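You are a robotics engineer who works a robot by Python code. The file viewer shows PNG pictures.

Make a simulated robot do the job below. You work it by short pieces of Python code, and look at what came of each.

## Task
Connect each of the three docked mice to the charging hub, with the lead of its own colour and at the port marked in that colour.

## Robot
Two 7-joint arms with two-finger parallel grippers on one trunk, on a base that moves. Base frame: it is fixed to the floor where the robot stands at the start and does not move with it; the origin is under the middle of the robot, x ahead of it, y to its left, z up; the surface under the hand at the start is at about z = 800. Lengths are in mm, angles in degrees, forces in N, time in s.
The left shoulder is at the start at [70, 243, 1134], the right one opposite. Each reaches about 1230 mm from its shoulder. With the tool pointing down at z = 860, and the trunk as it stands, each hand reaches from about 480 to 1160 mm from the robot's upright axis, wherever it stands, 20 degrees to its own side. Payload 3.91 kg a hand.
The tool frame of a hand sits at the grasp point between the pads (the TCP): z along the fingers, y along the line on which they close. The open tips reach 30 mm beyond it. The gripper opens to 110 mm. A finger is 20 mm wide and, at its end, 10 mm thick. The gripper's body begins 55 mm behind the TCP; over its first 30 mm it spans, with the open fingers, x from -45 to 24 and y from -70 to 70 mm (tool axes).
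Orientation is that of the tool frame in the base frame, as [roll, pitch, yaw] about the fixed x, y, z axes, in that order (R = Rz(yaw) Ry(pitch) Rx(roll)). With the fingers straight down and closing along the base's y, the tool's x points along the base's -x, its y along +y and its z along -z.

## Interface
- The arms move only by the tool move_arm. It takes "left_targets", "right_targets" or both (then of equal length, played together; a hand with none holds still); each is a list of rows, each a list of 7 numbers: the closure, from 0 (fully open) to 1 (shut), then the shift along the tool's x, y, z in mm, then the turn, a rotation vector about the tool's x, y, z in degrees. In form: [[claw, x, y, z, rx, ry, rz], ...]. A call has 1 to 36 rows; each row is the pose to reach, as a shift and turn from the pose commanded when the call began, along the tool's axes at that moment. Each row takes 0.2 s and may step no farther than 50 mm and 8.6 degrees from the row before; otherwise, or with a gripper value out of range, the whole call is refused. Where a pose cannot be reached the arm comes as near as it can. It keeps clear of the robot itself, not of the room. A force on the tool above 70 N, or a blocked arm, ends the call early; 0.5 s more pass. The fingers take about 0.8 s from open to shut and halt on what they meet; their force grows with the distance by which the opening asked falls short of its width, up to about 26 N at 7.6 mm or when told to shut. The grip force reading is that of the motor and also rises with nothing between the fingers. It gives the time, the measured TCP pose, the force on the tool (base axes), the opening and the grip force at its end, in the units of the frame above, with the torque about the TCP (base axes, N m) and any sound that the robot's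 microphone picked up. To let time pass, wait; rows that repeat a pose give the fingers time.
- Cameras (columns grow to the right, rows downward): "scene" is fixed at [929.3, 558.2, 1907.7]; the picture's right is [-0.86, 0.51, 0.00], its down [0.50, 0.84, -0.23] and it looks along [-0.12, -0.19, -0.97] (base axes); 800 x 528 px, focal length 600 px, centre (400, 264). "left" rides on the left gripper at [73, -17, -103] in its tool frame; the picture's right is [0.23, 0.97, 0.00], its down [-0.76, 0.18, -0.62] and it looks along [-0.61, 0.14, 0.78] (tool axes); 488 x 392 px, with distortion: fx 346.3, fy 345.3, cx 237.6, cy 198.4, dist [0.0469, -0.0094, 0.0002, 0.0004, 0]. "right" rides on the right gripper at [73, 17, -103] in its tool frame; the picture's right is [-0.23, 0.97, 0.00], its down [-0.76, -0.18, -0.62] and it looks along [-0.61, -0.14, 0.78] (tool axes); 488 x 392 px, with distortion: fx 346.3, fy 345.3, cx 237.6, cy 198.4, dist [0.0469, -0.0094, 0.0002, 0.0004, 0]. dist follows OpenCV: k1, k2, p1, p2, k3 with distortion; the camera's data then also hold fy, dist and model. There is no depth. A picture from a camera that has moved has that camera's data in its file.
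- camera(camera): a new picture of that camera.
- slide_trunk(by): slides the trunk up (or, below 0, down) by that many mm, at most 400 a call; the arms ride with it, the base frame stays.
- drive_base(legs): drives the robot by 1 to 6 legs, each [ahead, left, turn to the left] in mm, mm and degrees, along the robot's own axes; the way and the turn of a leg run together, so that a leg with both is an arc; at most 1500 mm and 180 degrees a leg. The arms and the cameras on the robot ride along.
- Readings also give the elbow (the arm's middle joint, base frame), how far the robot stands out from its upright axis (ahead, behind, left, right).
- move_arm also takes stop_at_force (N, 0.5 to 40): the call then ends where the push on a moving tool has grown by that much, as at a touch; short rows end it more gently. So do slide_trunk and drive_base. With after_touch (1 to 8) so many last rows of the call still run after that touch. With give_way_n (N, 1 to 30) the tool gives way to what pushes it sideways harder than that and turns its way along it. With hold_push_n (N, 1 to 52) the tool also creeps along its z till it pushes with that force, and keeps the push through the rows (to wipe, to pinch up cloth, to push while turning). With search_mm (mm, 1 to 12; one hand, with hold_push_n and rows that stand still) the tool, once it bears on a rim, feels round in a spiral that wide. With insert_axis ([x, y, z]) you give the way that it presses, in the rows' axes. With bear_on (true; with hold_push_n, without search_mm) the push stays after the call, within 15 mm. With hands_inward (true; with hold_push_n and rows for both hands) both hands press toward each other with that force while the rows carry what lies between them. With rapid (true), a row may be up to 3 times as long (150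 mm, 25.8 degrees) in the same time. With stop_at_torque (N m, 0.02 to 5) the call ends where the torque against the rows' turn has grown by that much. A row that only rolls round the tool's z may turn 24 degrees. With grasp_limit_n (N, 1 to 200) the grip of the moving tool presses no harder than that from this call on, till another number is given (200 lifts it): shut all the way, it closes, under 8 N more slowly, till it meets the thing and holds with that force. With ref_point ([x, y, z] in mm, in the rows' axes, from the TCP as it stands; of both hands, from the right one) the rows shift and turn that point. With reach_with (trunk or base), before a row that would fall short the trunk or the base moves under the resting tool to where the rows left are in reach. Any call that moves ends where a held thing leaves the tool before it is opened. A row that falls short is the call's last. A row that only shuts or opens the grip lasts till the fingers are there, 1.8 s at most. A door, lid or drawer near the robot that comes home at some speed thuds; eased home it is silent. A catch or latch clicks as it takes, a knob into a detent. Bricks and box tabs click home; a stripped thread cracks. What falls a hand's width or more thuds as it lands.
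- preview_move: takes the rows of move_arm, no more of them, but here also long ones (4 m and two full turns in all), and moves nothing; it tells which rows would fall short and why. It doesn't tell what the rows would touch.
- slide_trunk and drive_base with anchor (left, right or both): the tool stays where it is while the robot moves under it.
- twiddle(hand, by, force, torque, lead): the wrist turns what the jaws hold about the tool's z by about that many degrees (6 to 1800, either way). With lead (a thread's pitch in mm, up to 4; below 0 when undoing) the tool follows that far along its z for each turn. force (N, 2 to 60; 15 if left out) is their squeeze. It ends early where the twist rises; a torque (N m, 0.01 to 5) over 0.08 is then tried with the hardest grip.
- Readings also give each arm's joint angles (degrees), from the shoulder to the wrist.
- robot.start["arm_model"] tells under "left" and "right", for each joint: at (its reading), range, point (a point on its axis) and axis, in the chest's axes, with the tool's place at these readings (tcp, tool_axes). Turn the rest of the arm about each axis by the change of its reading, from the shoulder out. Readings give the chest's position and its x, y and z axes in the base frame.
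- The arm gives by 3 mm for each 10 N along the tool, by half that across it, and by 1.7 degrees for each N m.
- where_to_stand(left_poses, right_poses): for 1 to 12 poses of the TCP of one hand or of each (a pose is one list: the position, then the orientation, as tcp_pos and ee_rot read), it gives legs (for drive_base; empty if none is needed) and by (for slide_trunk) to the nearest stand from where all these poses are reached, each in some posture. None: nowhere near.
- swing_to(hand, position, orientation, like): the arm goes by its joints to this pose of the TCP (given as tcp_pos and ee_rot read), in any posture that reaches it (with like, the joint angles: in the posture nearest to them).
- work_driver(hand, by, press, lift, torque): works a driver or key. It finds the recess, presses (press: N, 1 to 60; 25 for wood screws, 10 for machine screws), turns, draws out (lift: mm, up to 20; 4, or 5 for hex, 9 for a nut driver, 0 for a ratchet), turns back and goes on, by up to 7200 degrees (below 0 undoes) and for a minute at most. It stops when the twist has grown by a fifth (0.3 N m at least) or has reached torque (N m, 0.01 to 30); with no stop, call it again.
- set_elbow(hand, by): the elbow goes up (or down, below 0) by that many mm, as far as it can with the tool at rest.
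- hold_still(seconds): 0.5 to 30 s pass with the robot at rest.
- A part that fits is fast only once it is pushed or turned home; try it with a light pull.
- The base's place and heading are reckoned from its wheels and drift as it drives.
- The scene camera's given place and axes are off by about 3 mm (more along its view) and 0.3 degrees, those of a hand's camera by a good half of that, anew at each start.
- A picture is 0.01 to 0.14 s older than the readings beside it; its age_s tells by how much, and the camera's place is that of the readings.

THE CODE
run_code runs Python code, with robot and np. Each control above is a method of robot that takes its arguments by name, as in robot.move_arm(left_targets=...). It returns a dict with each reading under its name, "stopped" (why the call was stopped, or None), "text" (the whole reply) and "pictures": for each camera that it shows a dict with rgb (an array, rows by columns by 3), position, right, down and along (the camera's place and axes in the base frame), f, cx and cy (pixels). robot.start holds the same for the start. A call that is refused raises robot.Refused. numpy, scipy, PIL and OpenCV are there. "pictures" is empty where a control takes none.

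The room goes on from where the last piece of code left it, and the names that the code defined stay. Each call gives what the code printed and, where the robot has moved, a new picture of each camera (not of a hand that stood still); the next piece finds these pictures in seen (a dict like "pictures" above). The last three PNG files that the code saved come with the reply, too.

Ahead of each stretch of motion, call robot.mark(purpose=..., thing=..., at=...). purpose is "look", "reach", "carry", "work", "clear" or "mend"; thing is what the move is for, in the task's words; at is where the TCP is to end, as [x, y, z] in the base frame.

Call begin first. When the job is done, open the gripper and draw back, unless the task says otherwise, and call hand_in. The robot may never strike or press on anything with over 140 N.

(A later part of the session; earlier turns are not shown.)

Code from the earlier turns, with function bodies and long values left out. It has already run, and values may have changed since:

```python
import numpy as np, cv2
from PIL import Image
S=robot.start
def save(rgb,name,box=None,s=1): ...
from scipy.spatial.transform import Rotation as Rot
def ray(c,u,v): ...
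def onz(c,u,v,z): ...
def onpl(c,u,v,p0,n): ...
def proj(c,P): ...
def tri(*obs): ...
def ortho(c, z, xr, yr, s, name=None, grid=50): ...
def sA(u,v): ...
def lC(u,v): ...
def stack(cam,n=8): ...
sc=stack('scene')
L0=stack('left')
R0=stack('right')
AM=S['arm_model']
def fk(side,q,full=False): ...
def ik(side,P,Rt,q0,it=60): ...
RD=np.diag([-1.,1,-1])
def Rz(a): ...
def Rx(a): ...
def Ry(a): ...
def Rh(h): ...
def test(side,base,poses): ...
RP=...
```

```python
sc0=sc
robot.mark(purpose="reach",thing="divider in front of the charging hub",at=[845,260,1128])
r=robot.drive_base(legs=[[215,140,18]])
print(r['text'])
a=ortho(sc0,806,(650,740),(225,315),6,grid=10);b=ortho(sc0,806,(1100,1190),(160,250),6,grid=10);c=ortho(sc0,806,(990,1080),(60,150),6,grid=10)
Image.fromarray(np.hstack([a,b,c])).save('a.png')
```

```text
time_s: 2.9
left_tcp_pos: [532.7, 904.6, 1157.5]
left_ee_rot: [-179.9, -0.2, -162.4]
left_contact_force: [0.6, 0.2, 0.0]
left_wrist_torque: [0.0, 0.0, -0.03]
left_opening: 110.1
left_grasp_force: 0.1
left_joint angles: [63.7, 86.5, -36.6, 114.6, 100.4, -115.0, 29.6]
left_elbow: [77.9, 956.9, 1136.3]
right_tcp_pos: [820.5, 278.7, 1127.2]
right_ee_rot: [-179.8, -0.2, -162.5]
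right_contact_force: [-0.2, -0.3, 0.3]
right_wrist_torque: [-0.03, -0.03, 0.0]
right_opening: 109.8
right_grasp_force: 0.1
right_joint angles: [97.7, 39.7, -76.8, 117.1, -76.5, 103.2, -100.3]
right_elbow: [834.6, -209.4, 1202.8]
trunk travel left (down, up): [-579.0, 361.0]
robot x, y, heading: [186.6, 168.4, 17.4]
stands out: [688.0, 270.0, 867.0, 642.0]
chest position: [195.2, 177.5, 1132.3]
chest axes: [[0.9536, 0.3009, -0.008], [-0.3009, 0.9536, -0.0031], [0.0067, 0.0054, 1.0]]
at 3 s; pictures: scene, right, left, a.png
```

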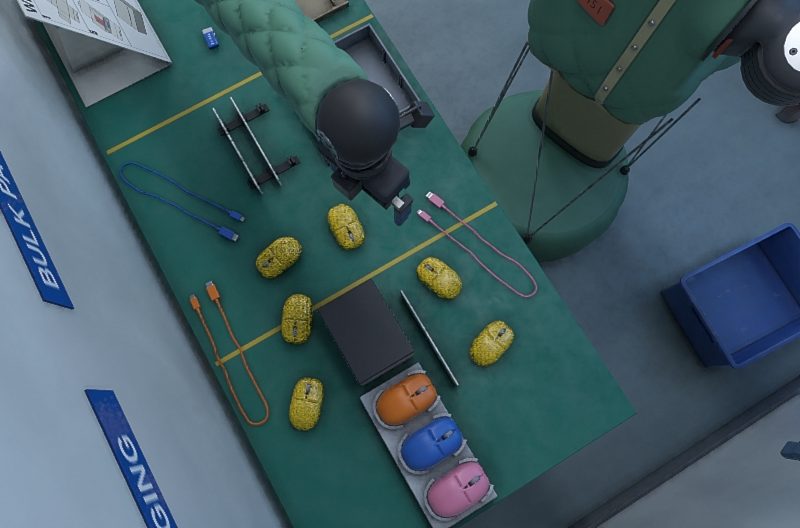

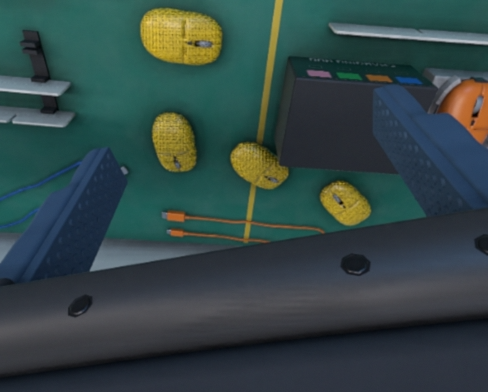

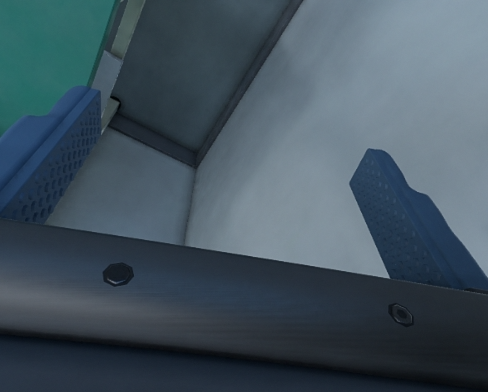

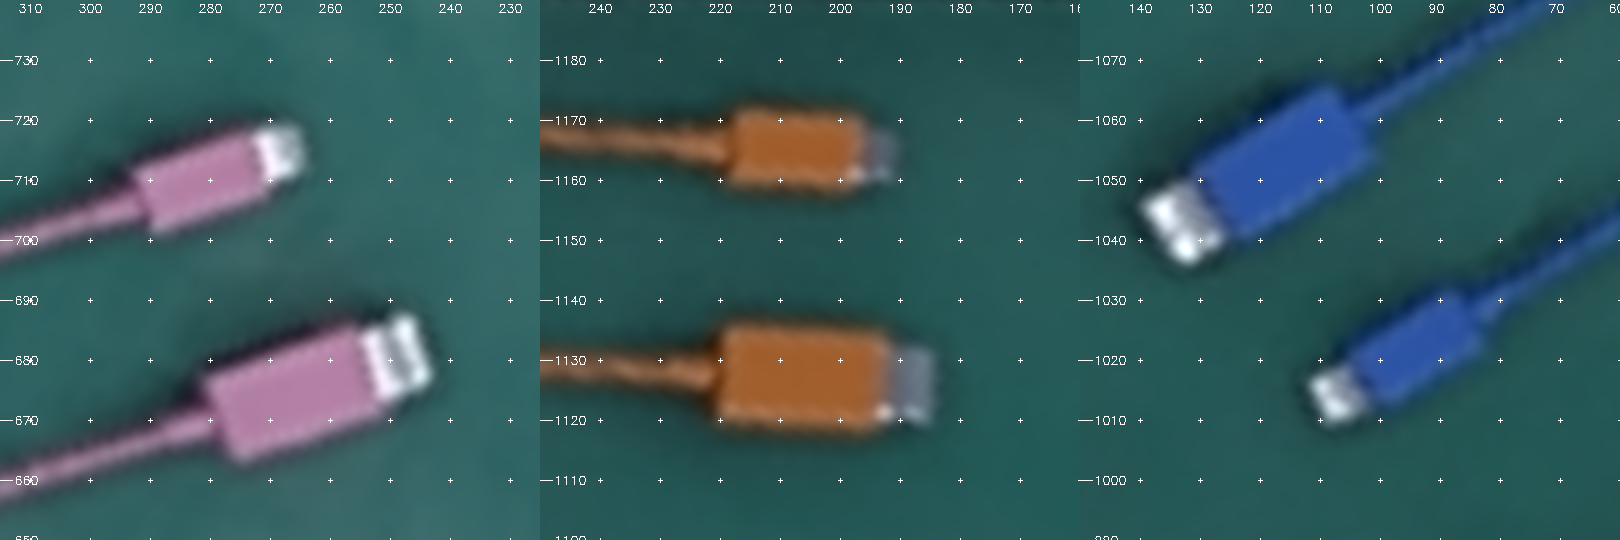

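```python
from scipy.interpolate import PchipInterpolator, CubicSpline
from scipy.spatial.transform import Slerp
ST={'r':r}
CL={'left':0.0,'right':0.0}
def pose(side,r=None):
    r=r or ST['r']
    return np.array(r[side+'_tcp_pos'],float),Rot.from_euler('xyz',r[side+'_ee_rot'],degrees=True).as_matrix()
def claw(mm): return float(np.clip(1-mm/110,0,1))
def dense(side,wps,smooth=True):
    # wps: list of (pos,R,claw); returns fine path
    p0,R0_=pose(side)
    P=[p0]+[np.array(w[0],float) for w in wps]; Rs=[R0_]+[w[1] for w in wps]
    C=[CL[side]]
    for w in wps: C.append(w[2] if len(w)>2 and w[2] is not None else C[-1])
    d=[max(np.linalg.norm(P[i+1]-P[i])/45,np.degrees(Rot.from_matrix(Rs[i+1]@Rs[i].T).magnitude())/8,1e-3) for i in range(len(wps))]
    t=np.r_[0,np.cumsum(d)]; tt=np.linspace(0,t[-1],600)
    PP=PchipInterpolator(t,np.array(P))(tt) if (smooth and len(P)>2) else np.stack([np.interp(tt,t,np.array(P)[:,k]) for k in range(3)],1)
    RR=Slerp(t,Rot.from_matrix(np.array(Rs)))(np.clip(tt,0,t[-1]))
    return PP,RR,np.interp(tt,t,C)
def cost(PP,RR,v,w):
    ds=np.maximum(np.linalg.norm(np.diff(PP,axis=0),axis=1)/v,np.degrees((RR[1:]*RR[:-1].inv()).magnitude())/w)+1e-9
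    return np.r_[0,np.cumsum(ds)]
def ease(n):
    if n<=2: return np.arange(1,n+1)/n
    wv=np.ones(n); wv[0]=wv[-1]=0.45
    if n>5: wv[1]=wv[-2]=0.85
    return np.cumsum(wv)/wv.sum()
def plan(left=None,right=None,v=42,w=8.0,n=None,smooth=True):
    D={s:dense(s,x,smooth) for s,x in (('left',left),('right',right)) if x}
    Cs={s:cost(D[s][0],D[s][1],v,w) for s in D}
    m=max(c[-1] for c in Cs.values())
    N=n or 1
    while np.diff(np.r_[0,ease(N)]).max()*m>1.0: N+=1
    out={}
    for s in D:
        PP,RR,CC=D[s]; p0,R0_=pose(s); rows=[]
        for e in ease(N):
            i=min(int(np.searchsorted(Cs[s],e*Cs[s][-1]-1e-12)),len(PP)-1)
            rows.append([float(CC[i])]+list(map(float,R0_.T@(PP[i]-p0)))+list(map(float,np.degrees(Rot.from_matrix(R0_.T@RR[i].as_matrix()).as_rotvec()))))
        out[s+'_targets']=rows
    return out
def show(r,sides=('left','right')):
    print('t',r['time_s'],'stopped:',r['stopped'])
    for s in sides:
        print(s,r[s+'_tcp_pos'],r[s+'_ee_rot'],'F',r[s+'_contact_force'],'T',r[s+'_wrist_torque'],'open',r[s+'_opening'],r[s+'_grasp_force'],'q',r[s+'_joint angles'])
    known=('time_s','left_','right_','trunk','robot x','stands','chest')
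    for l in r['text'].split('\n'):
        if not l.startswith(known) or 'mean' in l: print('  >',l)
def run(rows,**kw):
    r=robot.move_arm(**rows,**kw); ST['r']=r
    for s in ('left','right'):
        if s+'_targets' in rows: CL[s]=rows[s+'_targets'][-1][0]
    show(r,[s for s in ('left','right') if s+'_targets' in rows]); return r
def go(left=None,right=None,v=42,w=8.0,n=None,smooth=True,check=True,**kw):
    rows=plan(left,right,v,w,n,smooth)
    return run(rows,**kw)
rows=plan(left=[((650,600,1060),Rh(-25),claw(70))],right=[((826,405,1010),Rh(80),claw(50)),((826,410,930),Rh(90),claw(30))])
print(len(rows['left_targets']))
print(robot.preview_move(**rows)['text'])
```

```text
12
every row is in reach
at 3 s; pictures: scene
```

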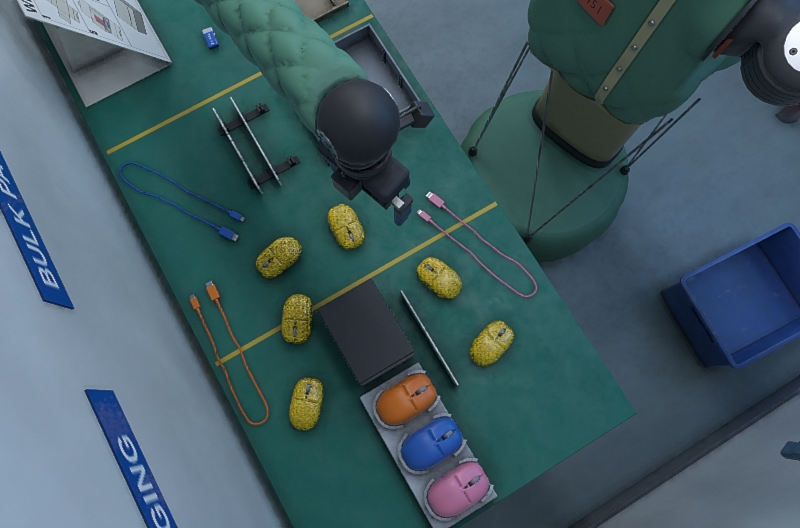

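```python
R1=stack('right',4)
robot.mark(purpose="reach",thing="divider in front of the charging hub",at=[826,410,930])
r=run(rows)
L2=stack('left',4);R2=stack('right',4)
save(L2['rgb'],'a.png',(0,0,488,290),3);save(R2['rgb'],'b.png',(0,0,488,290),3);save(R1['rgb'],'c.png',(0,0,488,290),3)
```

```text
t 6.9 stopped: None
left [649.4, 596.3, 1062.2] [179.8, -0.2, 154.8] F [-0.3, -0.1, -0.7] T [0.04, 0.01, 0.01] open 70.0 0.0 q [85.2, 61.5, -67.3, 130.5, 99.9, -105.6, 27.1]
right [823.8, 409.4, 932.3] [-180.0, 0.0, -90.3] F [0.6, 0.1, 0.5] T [-0.01, -0.01, -0.01] open 29.9 0.0 q [86.0, 27.0, -85.3, 109.7, -92.9, 93.7, -169.7]
  > left joints allow a turn about the tool's z of: [200.0, -140.0]
  > right joints allow a turn about the tool's z of: [340.0, 0.0]
at 7 s; pictures: scene, right, left, a.png, b.png, c.png
```

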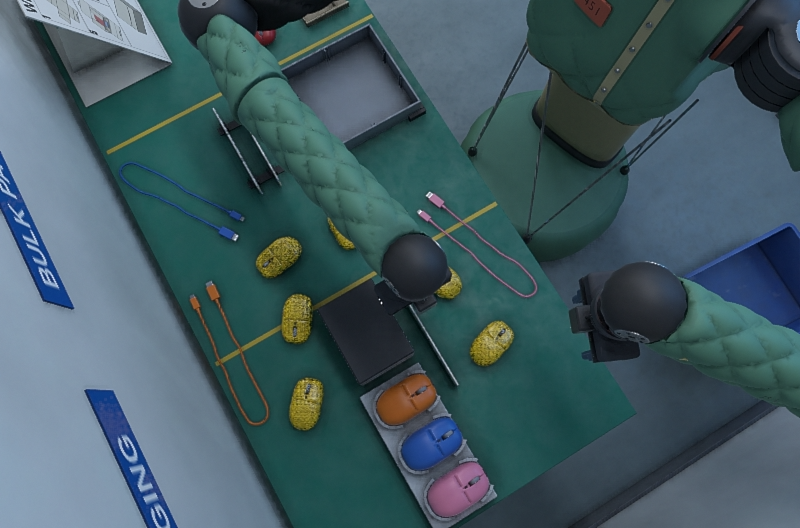

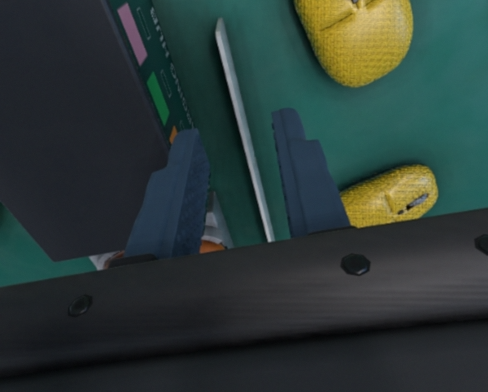

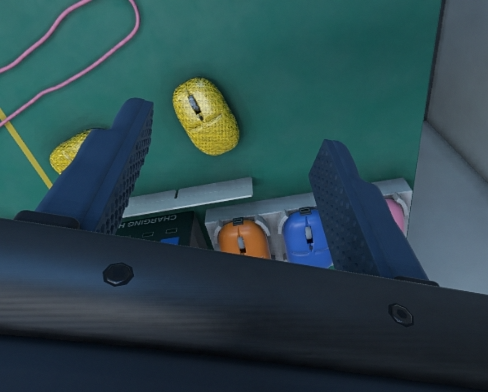

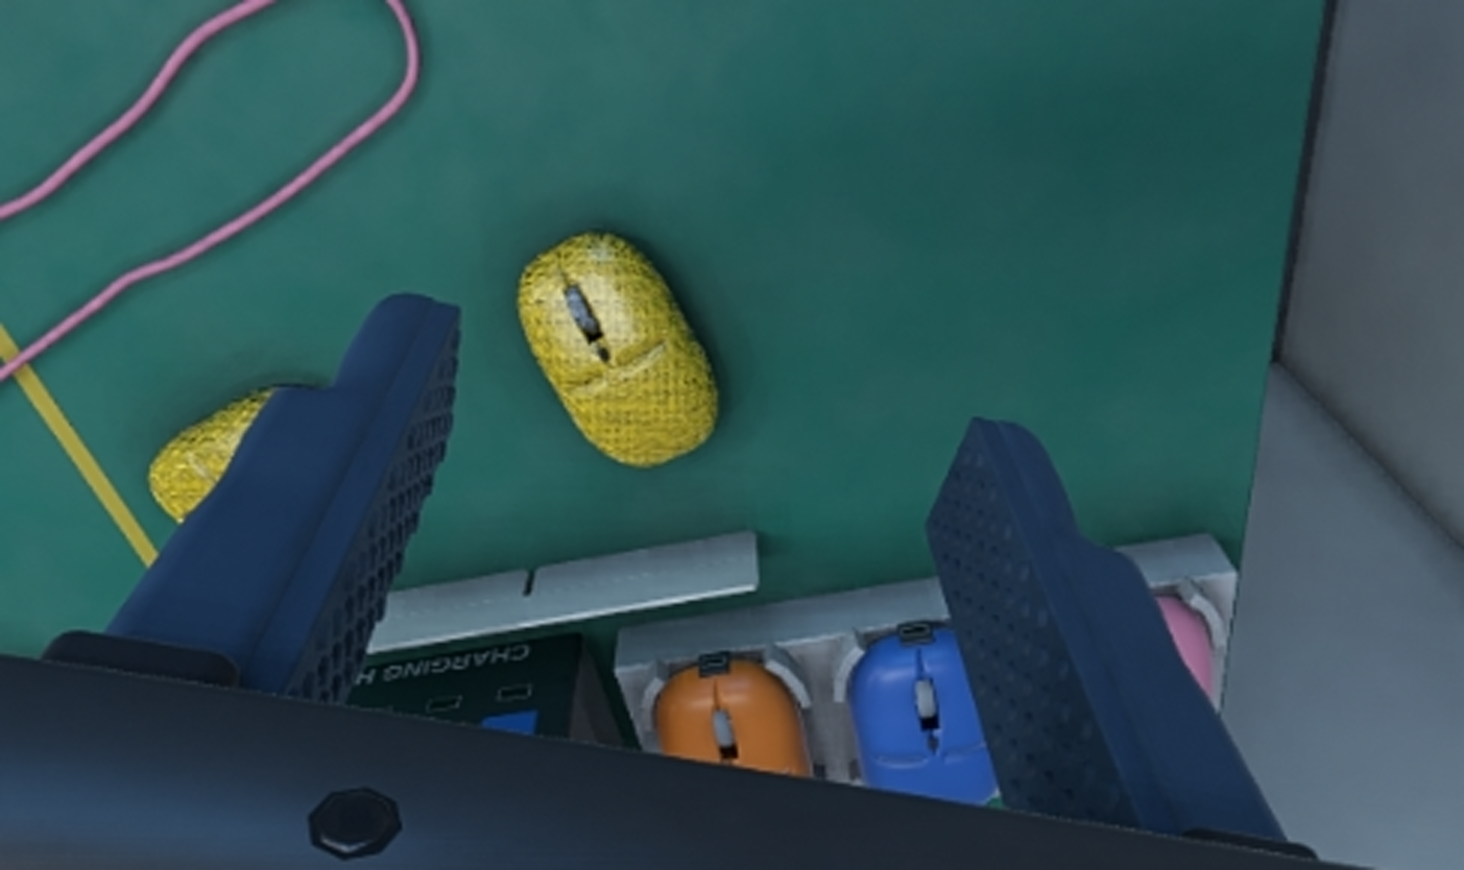

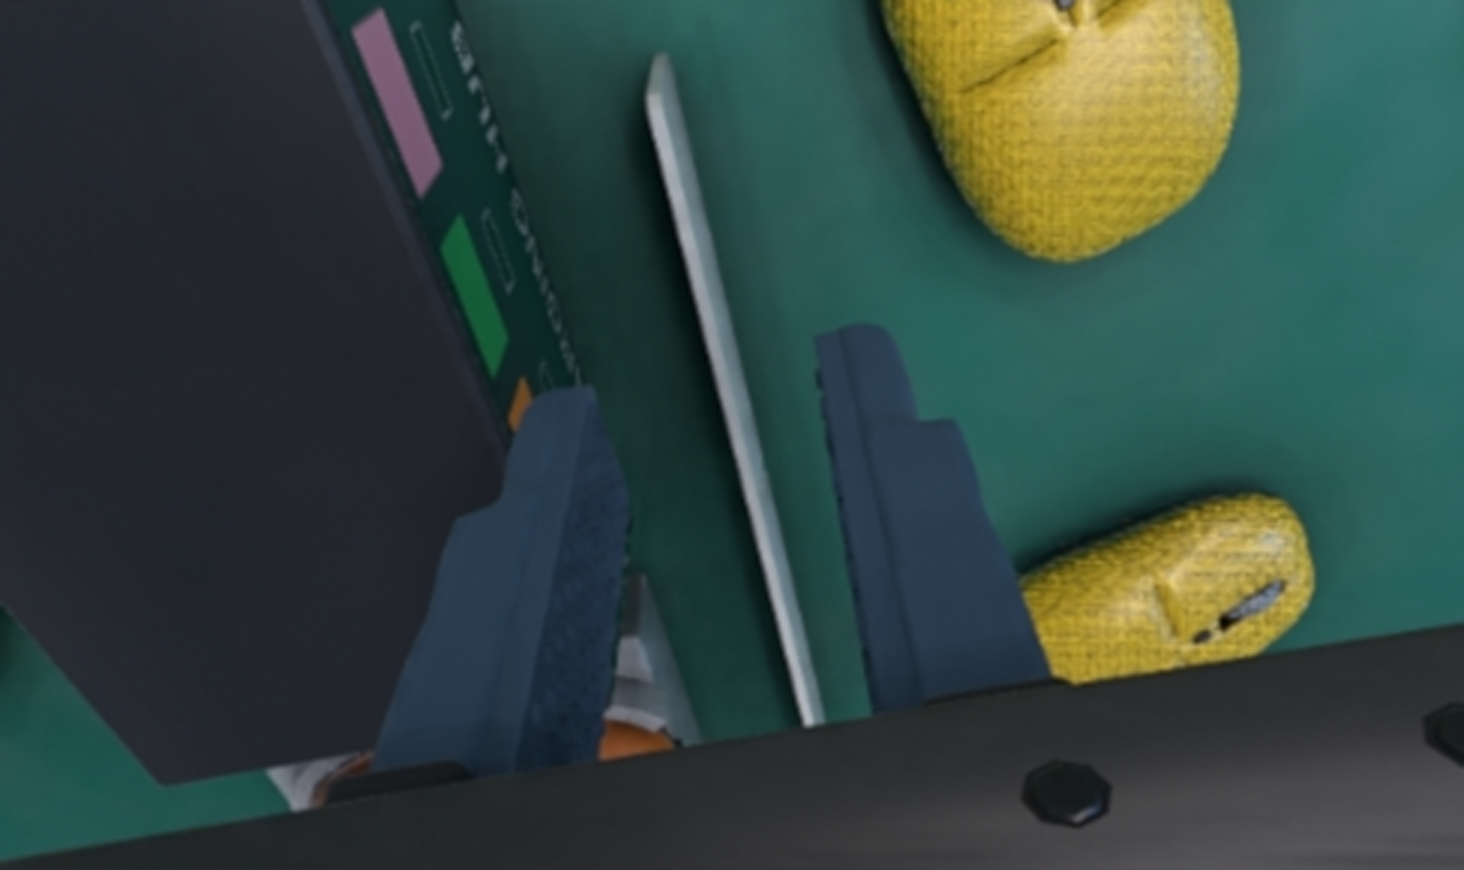

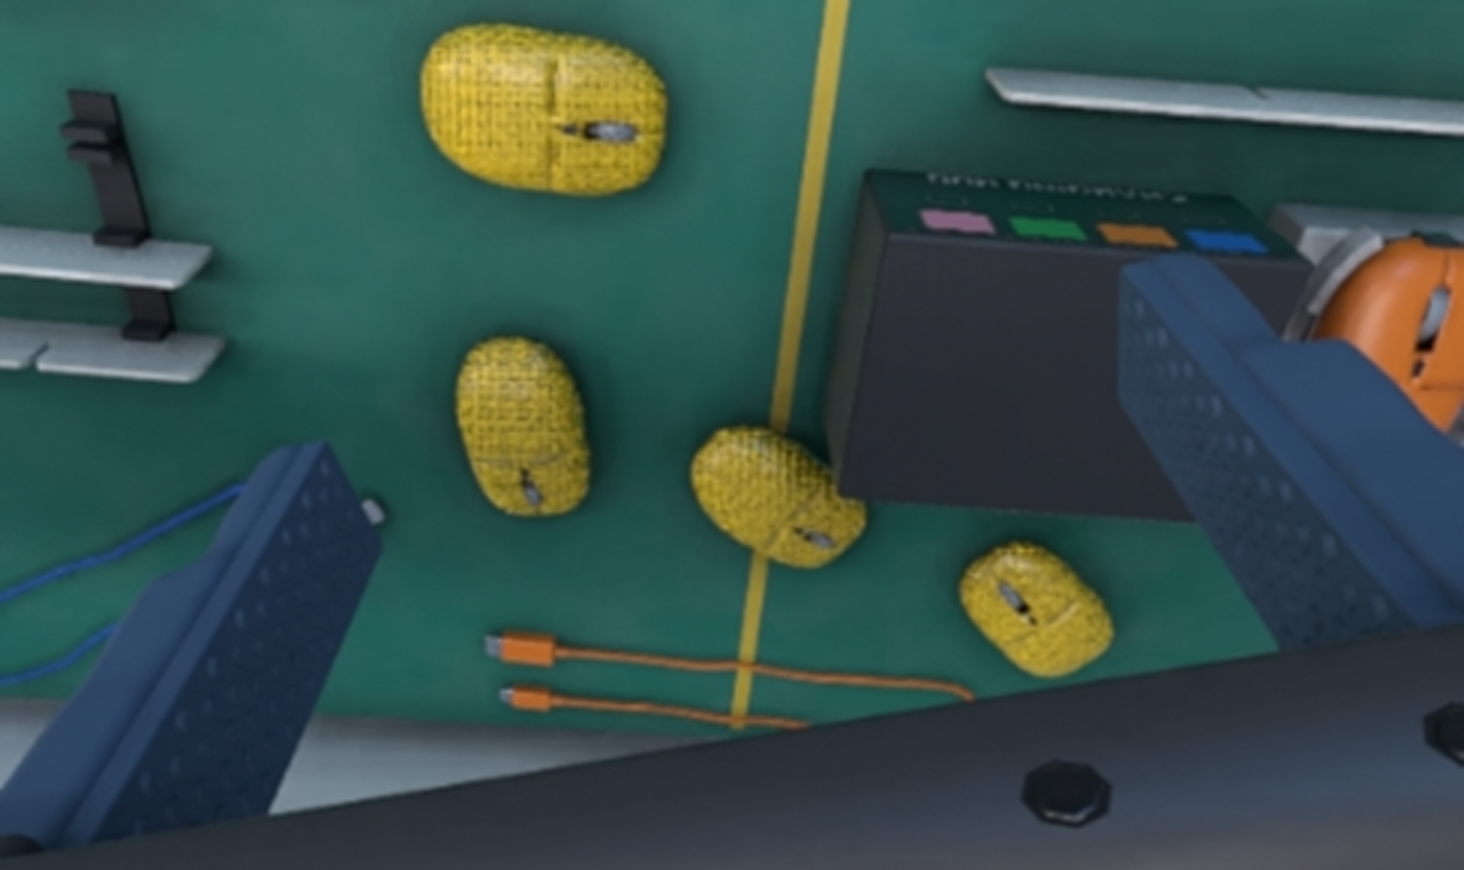

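```python
def z3(c,u,v,s=3,o=(0,0)): return (c,o[0]+(u+.5)/s-.5,o[1]+(v+.5)/s-.5)
print('div top near end',tri(z3(R1,1006,98),z3(R2,654,97)))
print('div bottom near end',tri(z3(R1,988,72),z3(R2,661,54)))
print('pink label',tri(z3(R1,956,222),z3(R2,397,102)))
print('green label',tri(z3(R1,1047,229),z3(R2,474,295)))
print('pink port',tri(z3(R1,947,200),z3(R2,431,70)))
print('hub back corner',tri(z3(R1,840,495),(sc0,319,309)))
for z in (840,843): print(z,onz(*z3(R2,654,97),z),onz(*z3(R2,812,722),z),onz(*z3(L2,757,587),z),onz(*z3(R1,1460,126),z))
print(onz(*z3(L2,756,532),802),onz(*z3(L2,531,570),802))
print('L: orange sock',tri(z3(L2,714,662),lC(752,328)),'blue',tri(z3(L2,916,632),lC(1009,372)))
print('table edge',onz(*z3(R1,300,713),802),onz(*z3(R1,700,735),802))
print('orange A',onz(*z3(R1,527,649),808),'C',onz(*z3(R1,532,698),807))
print('tips',[onpl(*z3(R2,u,v),pose('right')[0]+[0,0,-30],[0,0,1]) for u,v in ((592,388),(630,497),(815,337))],pose('right')[0])
```

```text
div top near end (array([826.9, 375.9, 847.8]), [0.15850564101019438, 0.15850564100993603])
div bottom near end (array([827.6, 377.7, 807.2]), [0.5207249122539167, 0.5207249122537639])
pink label (array([861.5, 363.2, 869.6]), [0.037316042995668965, 0.03731604299566264])
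green label (array([899.1, 433.3, 754.4]), [0.5106302737828374, 0.510630273782886])
pink port (array([860.9, 363.5, 848.8]), [0.05712591759379823, 0.057125917593957395])
hub back corner (array([972.2, 344.6, 868.1]), [4.671815611691966, 4.671815611691949])
840 [827.8 377.4 840. ] [828.2 535.  840. ] [829.7 576.5 840. ] [827.7 535.3 840. ]
843 [827.5 376.8 843. ] [827.9 531.9 843. ] [827.4 576.8 843. ] [827.1 533.3 843. ]
[829.6 577.4 802. ] [828.7 477.  802. ]
L: orange sock (array([842.4, 556.1, 864.7]), [1.0115119352238493, 1.0115119352234456]) blue (array([828.7, 633.6, 880.8]), [1.55368189372118, 1.55368189372128])
table edge [1189.2   66.4  802. ] [1189.8  296.7  802. ]
orange A [1124.5  198.7  808. ] C [1162.2  200.   807. ]
tips [array([839.8, 398.2, 902.3]), array([839.8, 417. , 902.3]), array([808. , 398. , 902.3])] [823.8 409.4 932.3]
at 7 s; pictures: none, as the robot has not moved
```

```python
robot.mark(purpose="reach",thing="divider in front of the charging hub",at=[827.5,406,855])
r=go(right=[((827.5,407,895),Rh(89.8),claw(18)),((827.5,406,855),Rh(89.8),claw(16))],v=25)
p,_=pose('right')
if abs(p[0]-827.5)>1.5: print('x off',p)
r=run({'right_targets':[[1.0,0,float(p[0]-827.5),0,0,0,0]]})
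if 1.0<r['right_opening']<6:
    robot.mark(purpose="carry",thing="divider, out of the way of the ports",at=[820,400,945])
    r=go(right=[((827,406,900),Rh(89.8),1),((820,400,945),Rh(89.5),1)],v=30)
```

```text
t 8.6 stopped: None
right [828.9, 407.3, 854.4] [-179.9, 0.0, -89.8] F [0.7, -0.1, 0.2] T [-0.01, 0.0, -0.01] open 16.8 0.1 q [81.4, 27.4, -89.0, 108.8, -98.8, 89.4, -171.3]
  > right joints allow a turn about the tool's z of: [350.0, 0.0]
t 9.0 stopped: None
right [828.4, 407.0, 854.5] [-179.9, 0.0, -89.8] F [0.5, 0.2, -0.1] T [-0.05, 0.02, 0.0] open 1.6 26.0 q [81.4, 27.4, -89.0, 109.0, -98.7, 89.5, -171.1]
  > right joints allow a turn about the tool's z of: [350.0, 0.0]
t 10.4 stopped: None
right [817.3, 400.1, 945.5] [180.0, -0.1, -90.3] F [0.3, -0.5, -0.8] T [-0.05, 0.04, 0.04] open 1.2 25.4 q [86.3, 28.0, -84.8, 111.3, -92.3, 94.3, -169.1]
  > right joints allow a turn about the tool's z of: [340.0, 0.0]
at 10 s; pictures: scene, right
```

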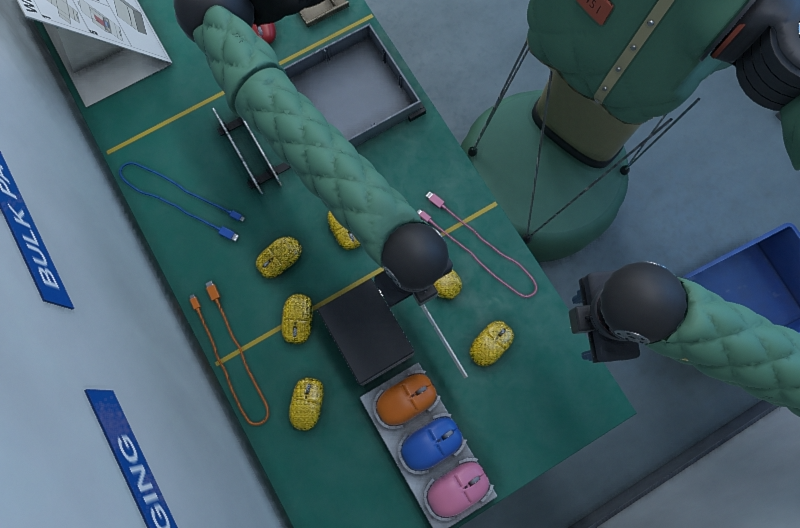

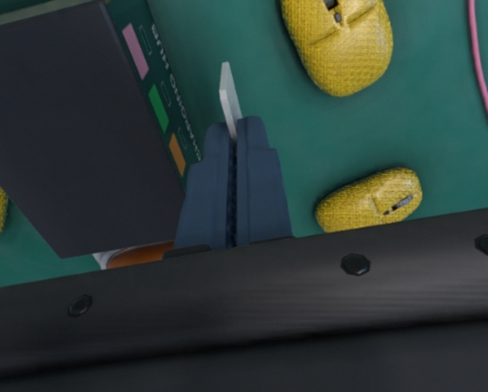

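```python
Rdiv=stack('right',4)
meas=lambda side,r=None: (np.array((r or ST['r'])[side+'_tcp_pos'],float),Rot.from_euler('xyz',(r or ST['r'])[side+'_ee_rot'],degrees=True).as_matrix())
CMD={s:meas(s) for s in ('left','right')}
def pose(side,r=None): return CMD[side]
def run(rows,**kw):
    r=robot.move_arm(**rows,**kw); ST['r']=r
    for s in ('left','right'):
        if s+'_targets' in rows:
            row=rows[s+'_targets'][-1]; CL[s]=row[0]
            p0,R0_=CMD[s]; p=p0+R0_@np.array(row[1:4]); R=R0_@Rot.from_rotvec(np.radians(row[4:7])).as_matrix()
            pm,Rm=meas(s)
            if r['stopped'] or 'hold_push_n' in kw or 'give_way_n' in kw or np.linalg.norm(pm-p)>6: CMD[s]=(pm,Rm)
            else:
                k=0.3 if np.linalg.norm(row[1:4])>30 else 0
                CMD[s]=(p+k*(pm-p),Rot.from_rotvec(k*Rot.from_matrix(Rm@R.T).as_rotvec()).as_matrix()@R)
    show(r,[s for s in ('left','right') if s+'_targets' in rows]); return r
rows=plan(left=[((655,480,1040),Rh(-45),claw(45)),((671,266,905),Rh(-70),claw(34))],right=[((790,250,1000),Rh(75),1),((700,-180,1020),Rh(30),1)])
pv=robot.preview_move(**rows)['text'];print(pv)
if 'every row' in pv:
    robot.mark(purpose="reach",thing="pink lead's hub plug",at=[671,266,905])
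    r=run(rows)
    L3=stack('left',4);save(L3['rgb'],'a.png',(100,0,400,200),5)
```

```text
every row is in reach
t 14.7 stopped: None
left [671.7, 264.4, 907.3] [179.8, -0.1, 110.1] F [-0.6, -0.4, 0.0] T [0.03, -0.01, -0.02] open 33.9 0.0 q [79.9, 25.1, -84.5, 129.9, 83.2, -96.7, 16.7]
right [698.1, -179.3, 1018.1] [179.9, 0.0, -150.4] F [0.5, 0.4, 0.2] T [-0.01, 0.02, 0.02] open 1.2 26.3 q [89.3, 104.2, -76.6, 143.7, -79.9, 97.1, -152.0]
  > left joints allow a turn about the tool's z of: [180.0, -160.0]
  > right joints allow a turn about the tool's z of: [320.0, -20.0]
at 15 s; pictures: scene, right, left, a.png
```

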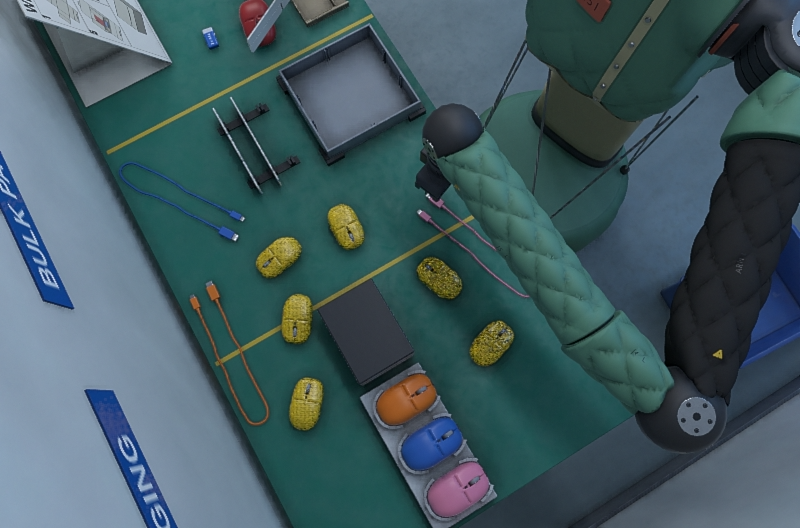

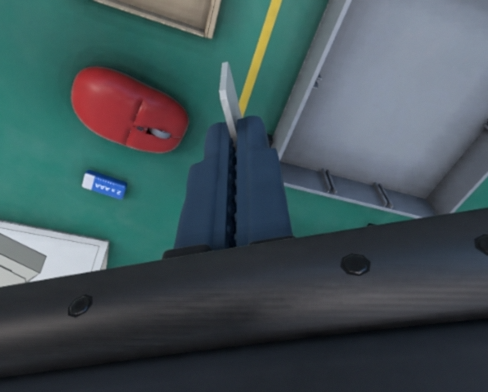

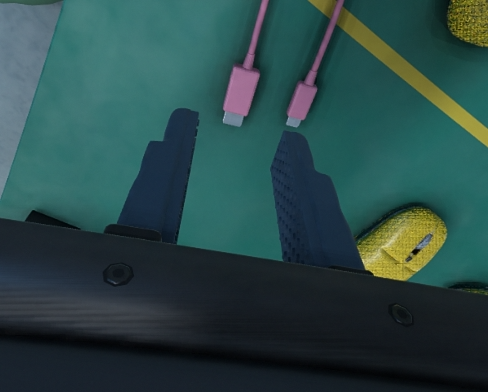

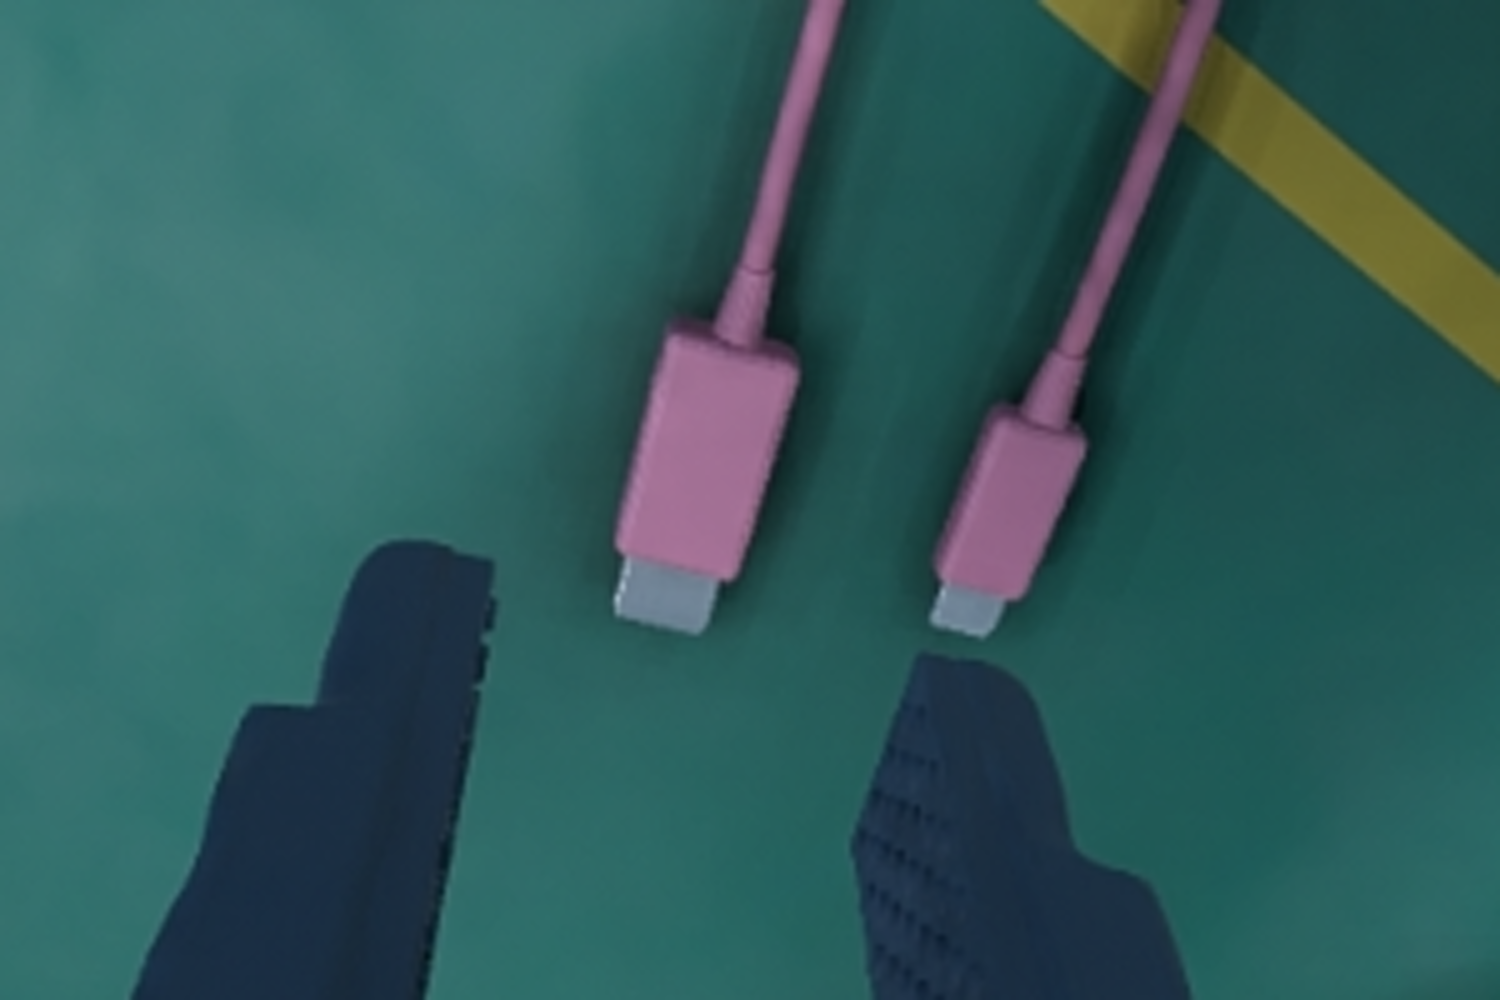

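```python
def toolcam(c,r=None,side='left'):
    p,R=meas(side,r); d=dict(c)
    d['position']=R.T@(c['position']-p)
    for k in ('right','down','along'): d[k]=R.T@c[k]
    return d
np.set_printoptions(precision=2,suppress=True)
T3=toolcam(L3); print({k:T3[k].round(4).tolist() for k in ('position','right','down','along')})
f=lambda u,v: z3(L3,u,v,5,(100,0))
g=lambda u,v: z3(T3,u,v,5,(100,0))
for n,(u,v) in dict(tipL=(493,561),tipR=(922,653),tipRfar=(851,843)).items(): print(n,onz(*g(u,v),30))
for n,(u,v),z in [('rl',(667,335),810),('rr',(799,365),810),('fl',(616,550),810),('fr',(737,582),810),('ml',(613,614),808.3),('mr',(703,634),808.3),('relief',(759,270),806)]:
    print(n,onz(*f(u,v),z),onz(*g(u,v),907.3-z))
for n,(u,v),z in [('rl',(990,414),808.5),('rr',(1087,438),808.5),('fl',(934,577),808.5),('fr',(1022,601),808.5),('ml',(929,624),807),('mr',(990,638),807)]:
    print('C',n,onz(*f(u,v),z))
ortho(L3,810,(650,730),(225,305),10,'a.png',grid=10);
```

```text
{'position': [73.871, -16.2211, -104.7285], 'right': [0.2285, 0.9735, 0.0017], 'down': [-0.761, 0.1797, -0.6233], 'along': [-0.6071, 0.1412, 0.782]}
tipL [ 10.25 -18.26  30.  ]
tipR [10.36 18.89 30.  ]
tipRfar [-9.76 18.55 30.  ]
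rl [664.46 272.68 810.  ] [10.1 -4.3 97.3]
rr [678.99 278.18 810.  ] [10.28 11.23 97.3 ]
fl [673.22 247.49 810.  ] [-16.59  -4.73  97.3 ]
fr [688.1  252.18 810.  ] [-17.28  10.86  97.3 ]
ml [677.81 239.24 808.3 ] [-25.93  -3.25  99.  ]
mr [688.97 243.21 808.3 ] [-26.01   8.59  99.  ]
relief [669.96 283.33 806.  ] [ 18.21   4.51 101.3 ]
C rl [701.55 285.47 808.5 ]
C rr [713.06 289.51 808.5 ]
C fl [708.88 265.71 808.5 ]
C fr [720.25 269.22 808.5 ]
C ml [712.97 259.79 807.  ]
C mr [720.82 262.54 807.  ]
at 15 s; pictures: a.png
```

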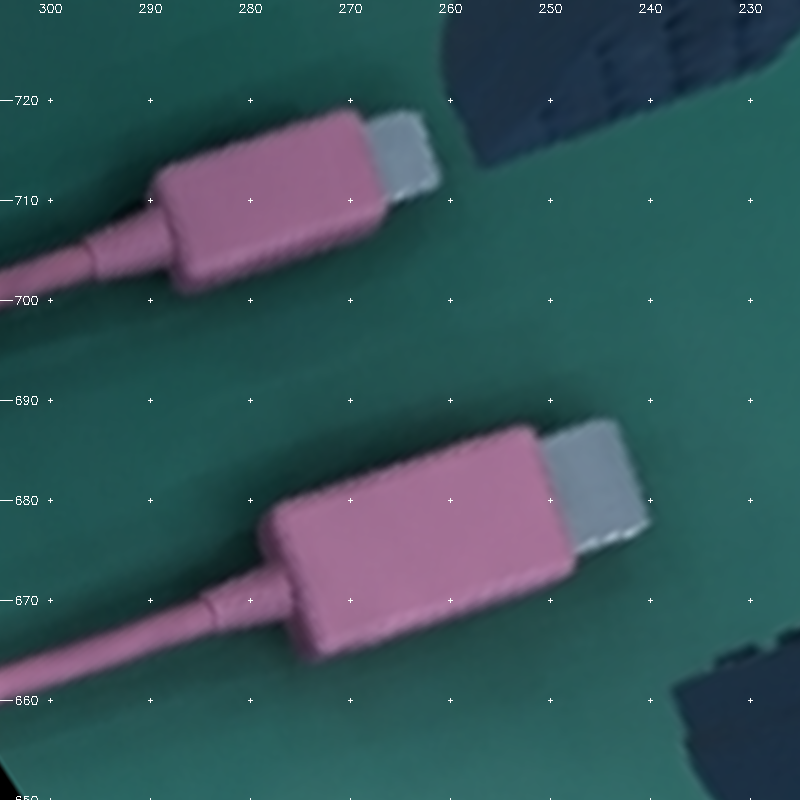

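```python
robot.mark(purpose="reach",thing="pink lead's hub plug",at=[675,266,833])
r=go(left=[((675,266,865),Rh(-70.8),claw(28)),((675,266,838),Rh(-70.8),claw(28))],v=25)
p,R=meas('left'); e=R.T@(np.array([675,266,p[2]])-p)
print(e)
r=run({'left_targets':[[claw(28),float(e[0]*min(1,k/2)),float(e[1]*min(1,k/2)),1.0*k,0,0,0] for k in range(1,13)]},stop_at_force=2.5)
L4=stack('left',4);save(L4['rgb'],'a.png',(140,70,340,230),6)
```

```text
t 16.2 stopped: None
left [675.8, 267.1, 839.7] [180.0, -0.1, 109.2] F [-0.4, 0.1, -0.1] T [-0.03, 0.03, 0.02] open 28.2 0.1 q [75.5, 25.6, -88.9, 128.3, 76.2, -93.9, 13.9]
  > left joints allow a turn about the tool's z of: [190.0, -160.0]
[-0.78 -1.12 -0.  ]
t 19.2 stopped: stopped in row 12 (left hand): the force on the tool changed by as much as was asked; the commanded pose now lies on the row's line, as far along as the tool got
left [675.6, 264.3, 829.4] [180.0, 0.0, 109.2] F [0.2, 0.1, 0.9] T [-0.03, -0.02, 0.0] open 28.1 0.1 q [74.9, 25.4, -89.5, 128.1, 75.2, -93.5, 14.0]
  > left joints allow a turn about the tool's z of: [190.0, -160.0]
  > stopped in row 12 (left hand): the force on the tool changed by as much as was asked; the commanded pose now lies on the row's line, as far along as the tool got
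at 19 s; pictures: scene, left, a.png
```

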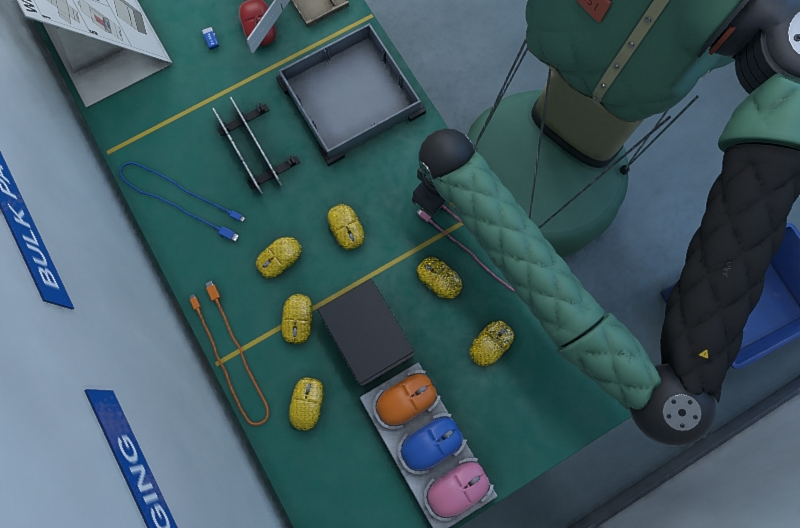

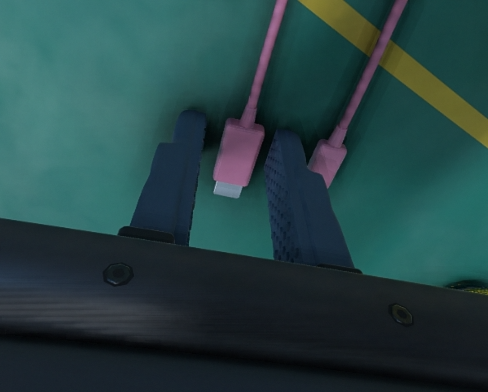

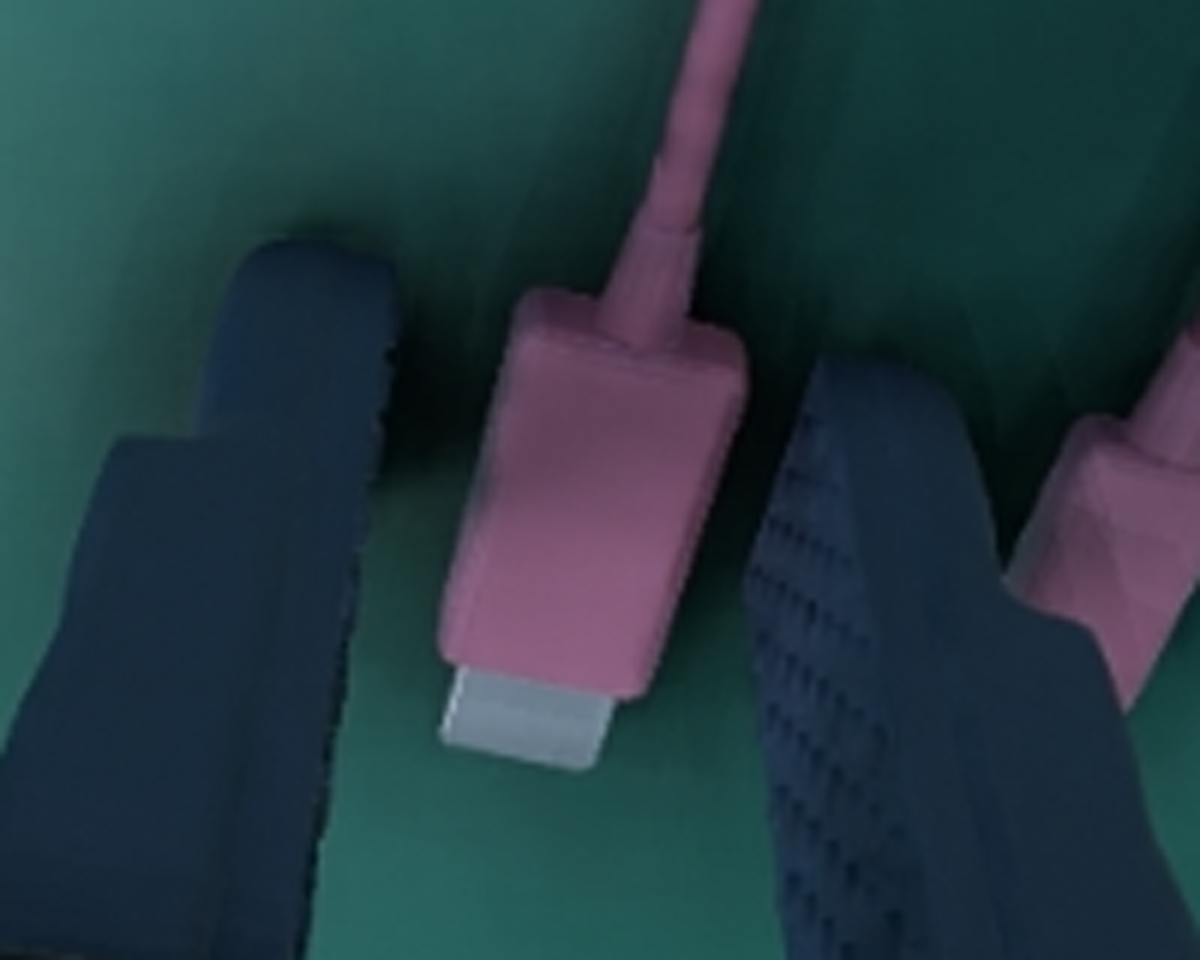

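```python
def stack(cam,n=4):
    ps=[robot.camera(camera=cam) for i in range(n)]
    c=dict(ps[-1]['pictures'][cam]); c['rgb']=np.mean([p['pictures'][cam]['rgb'].astype(float) for p in ps],0).round().astype(np.uint8)
    c['r']={k:v for k,v in ps[-1].items() if k!='pictures'}
    return c
L4=stack('left'); print(L4['r']['text'])
if 'left_tcp_pos' in L4['r']:
    T4=toolcam(L4,L4['r'])
else: T4=toolcam(L4)
print({k:T4[k].round(4).tolist() for k in ('position','right','down','along')})
g=lambda u,v: z3(T4,u,v,6,(140,70))
for n,(u,v),z in [('tipL',(394,262),30),('tipR',(822,355),30),('tipRf',(743,581),30),('rl',(516,331),22),('rr',(748,383),22),('fl',(440,658),22),('fr',(645,699),22),('ml',(441,741),23.75),('mr',(595,771),23.75),('rbl',(527,288),30),('rbr',(738,330),30)]:
    print(n,onz(*g(u,v),z))
print(tri(z3(L4,441,741,6,(140,70)),z3(L3,613,614,5,(100,0))),tri(z3(L4,595,771,6,(140,70)),z3(L3,703,634,5,(100,0))))
```

```text
taken
{'position': [72.0838, -17.2538, -104.2], 'right': [0.2301, 0.9732, -0.0014], 'down': [-0.7616, 0.1792, -0.6227], 'along': [-0.6058, 0.1444, 0.7824]}
tipL [  8.98 -15.87  30.  ]
tipR [ 8.99 14.93 30.  ]
tipRf [-10.7   14.75  30.  ]
rl [ 9.79 -7.25 22.  ]
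rr [ 9.63  8.78 22.  ]
fl [-17.5   -7.19  22.  ]
fr [-17.69   8.57  22.  ]
ml [-26.51  -5.5   23.75]
mr [-26.67   6.85  23.75]
rbl [ 9.21 -6.55 30.  ]
rbr [ 9.5   8.59 30.  ]
(array([677.93, 239.45, 808.61]), [0.2038438120723953, 0.2038438120725773]) (array([688.81, 243.96, 809.75]), [0.29217830371121595, 0.29217830371121234])
at 19 s; pictures: none, as the robot has not moved
```

```python
CT={'position':np.array([73.1,-16.6,-104.3])}
M=np.mean([np.stack([T[k] for k in ('right','down','along')],1) for T in (T3,T4,toolcam(L0,S))],0)
U,_,Vt=np.linalg.svd(M); M=U@Vt
CT.update(right=M[:,0],down=M[:,1],along=M[:,2],**{k:L4[k] for k in ('f','fy','cx','cy','dist')})
def camtool(c):
    Rc=np.stack([c[k] for k in ('right','down','along')],1); U,_,Vt=np.linalg.svd(Rc); Rc=U@Vt
    R=Rc@M.T; return c['position']-R@CT['position'],R
def TC(c): d=dict(CT); d['rgb']=c['rgb']; return d
def eul(R): return Rot.from_matrix(RD.T@R if False else R@RD.T).as_euler('xyz',degrees=True)
for c in (L2,L3,L4): p,R=camtool(c); print(p,eul(R))
r=run({'left_targets':[[1.0,0,0,-0.3,0,0,0]]})
L5=stack('left')
if 11<r['left_opening']<18:
    CMD['left']=camtool(L5)
    robot.mark(purpose="carry",thing="pink lead's hub plug",at=[815,356,878])
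    r=go(left=[((680,268,880),Rh(-65),1),((740,305,915),Rh(-30),1),((815,356,878),Rh(0),1)],v=35,w=7)
    L6=stack('left'); print(camtool(L6)[0],eul(camtool(L6)[1]))
    a=[cv2.resize(c['rgb'][90:260,170:300],None,fx=6,fy=6,interpolation=cv2.INTER_CUBIC) for c in (L5,L6)]
    Image.fromarray(np.hstack(a)).save('a.png')
```

```text
[ 649.94  596.53 1062.99] [  0.08   0.18 -25.32]
[671.72 265.15 907.77] [  0.13   0.05 -69.88]
[675.58 263.32 829.28] [  0.09   0.03 -70.68]
t 20.1 stopped: None
left [673.5, 264.8, 829.6] [180.0, -0.1, 109.2] F [1.0, -0.1, 1.0] T [-0.01, -0.08, -0.01] open 15.0 26.6 q [74.9, 25.5, -89.5, 128.2, 75.2, -93.6, 14.0]
  > left joints allow a turn about the tool's z of: [190.0, -160.0]
t 23.3 stopped: None
left [814.6, 357.9, 877.8] [-179.5, 0.1, 179.8] F [-0.2, 0.5, 0.1] T [0.0, 0.02, -0.05] open 15.0 25.9 q [75.8, 30.0, -80.6, 113.7, 79.3, -96.1, 64.4]
  > left joints allow a turn about the tool's z of: [230.0, -110.0]
[816.08 357.19 877.67] [-0.52 -0.17 -0.27]
at 23 s; pictures: scene, left, a.png
```

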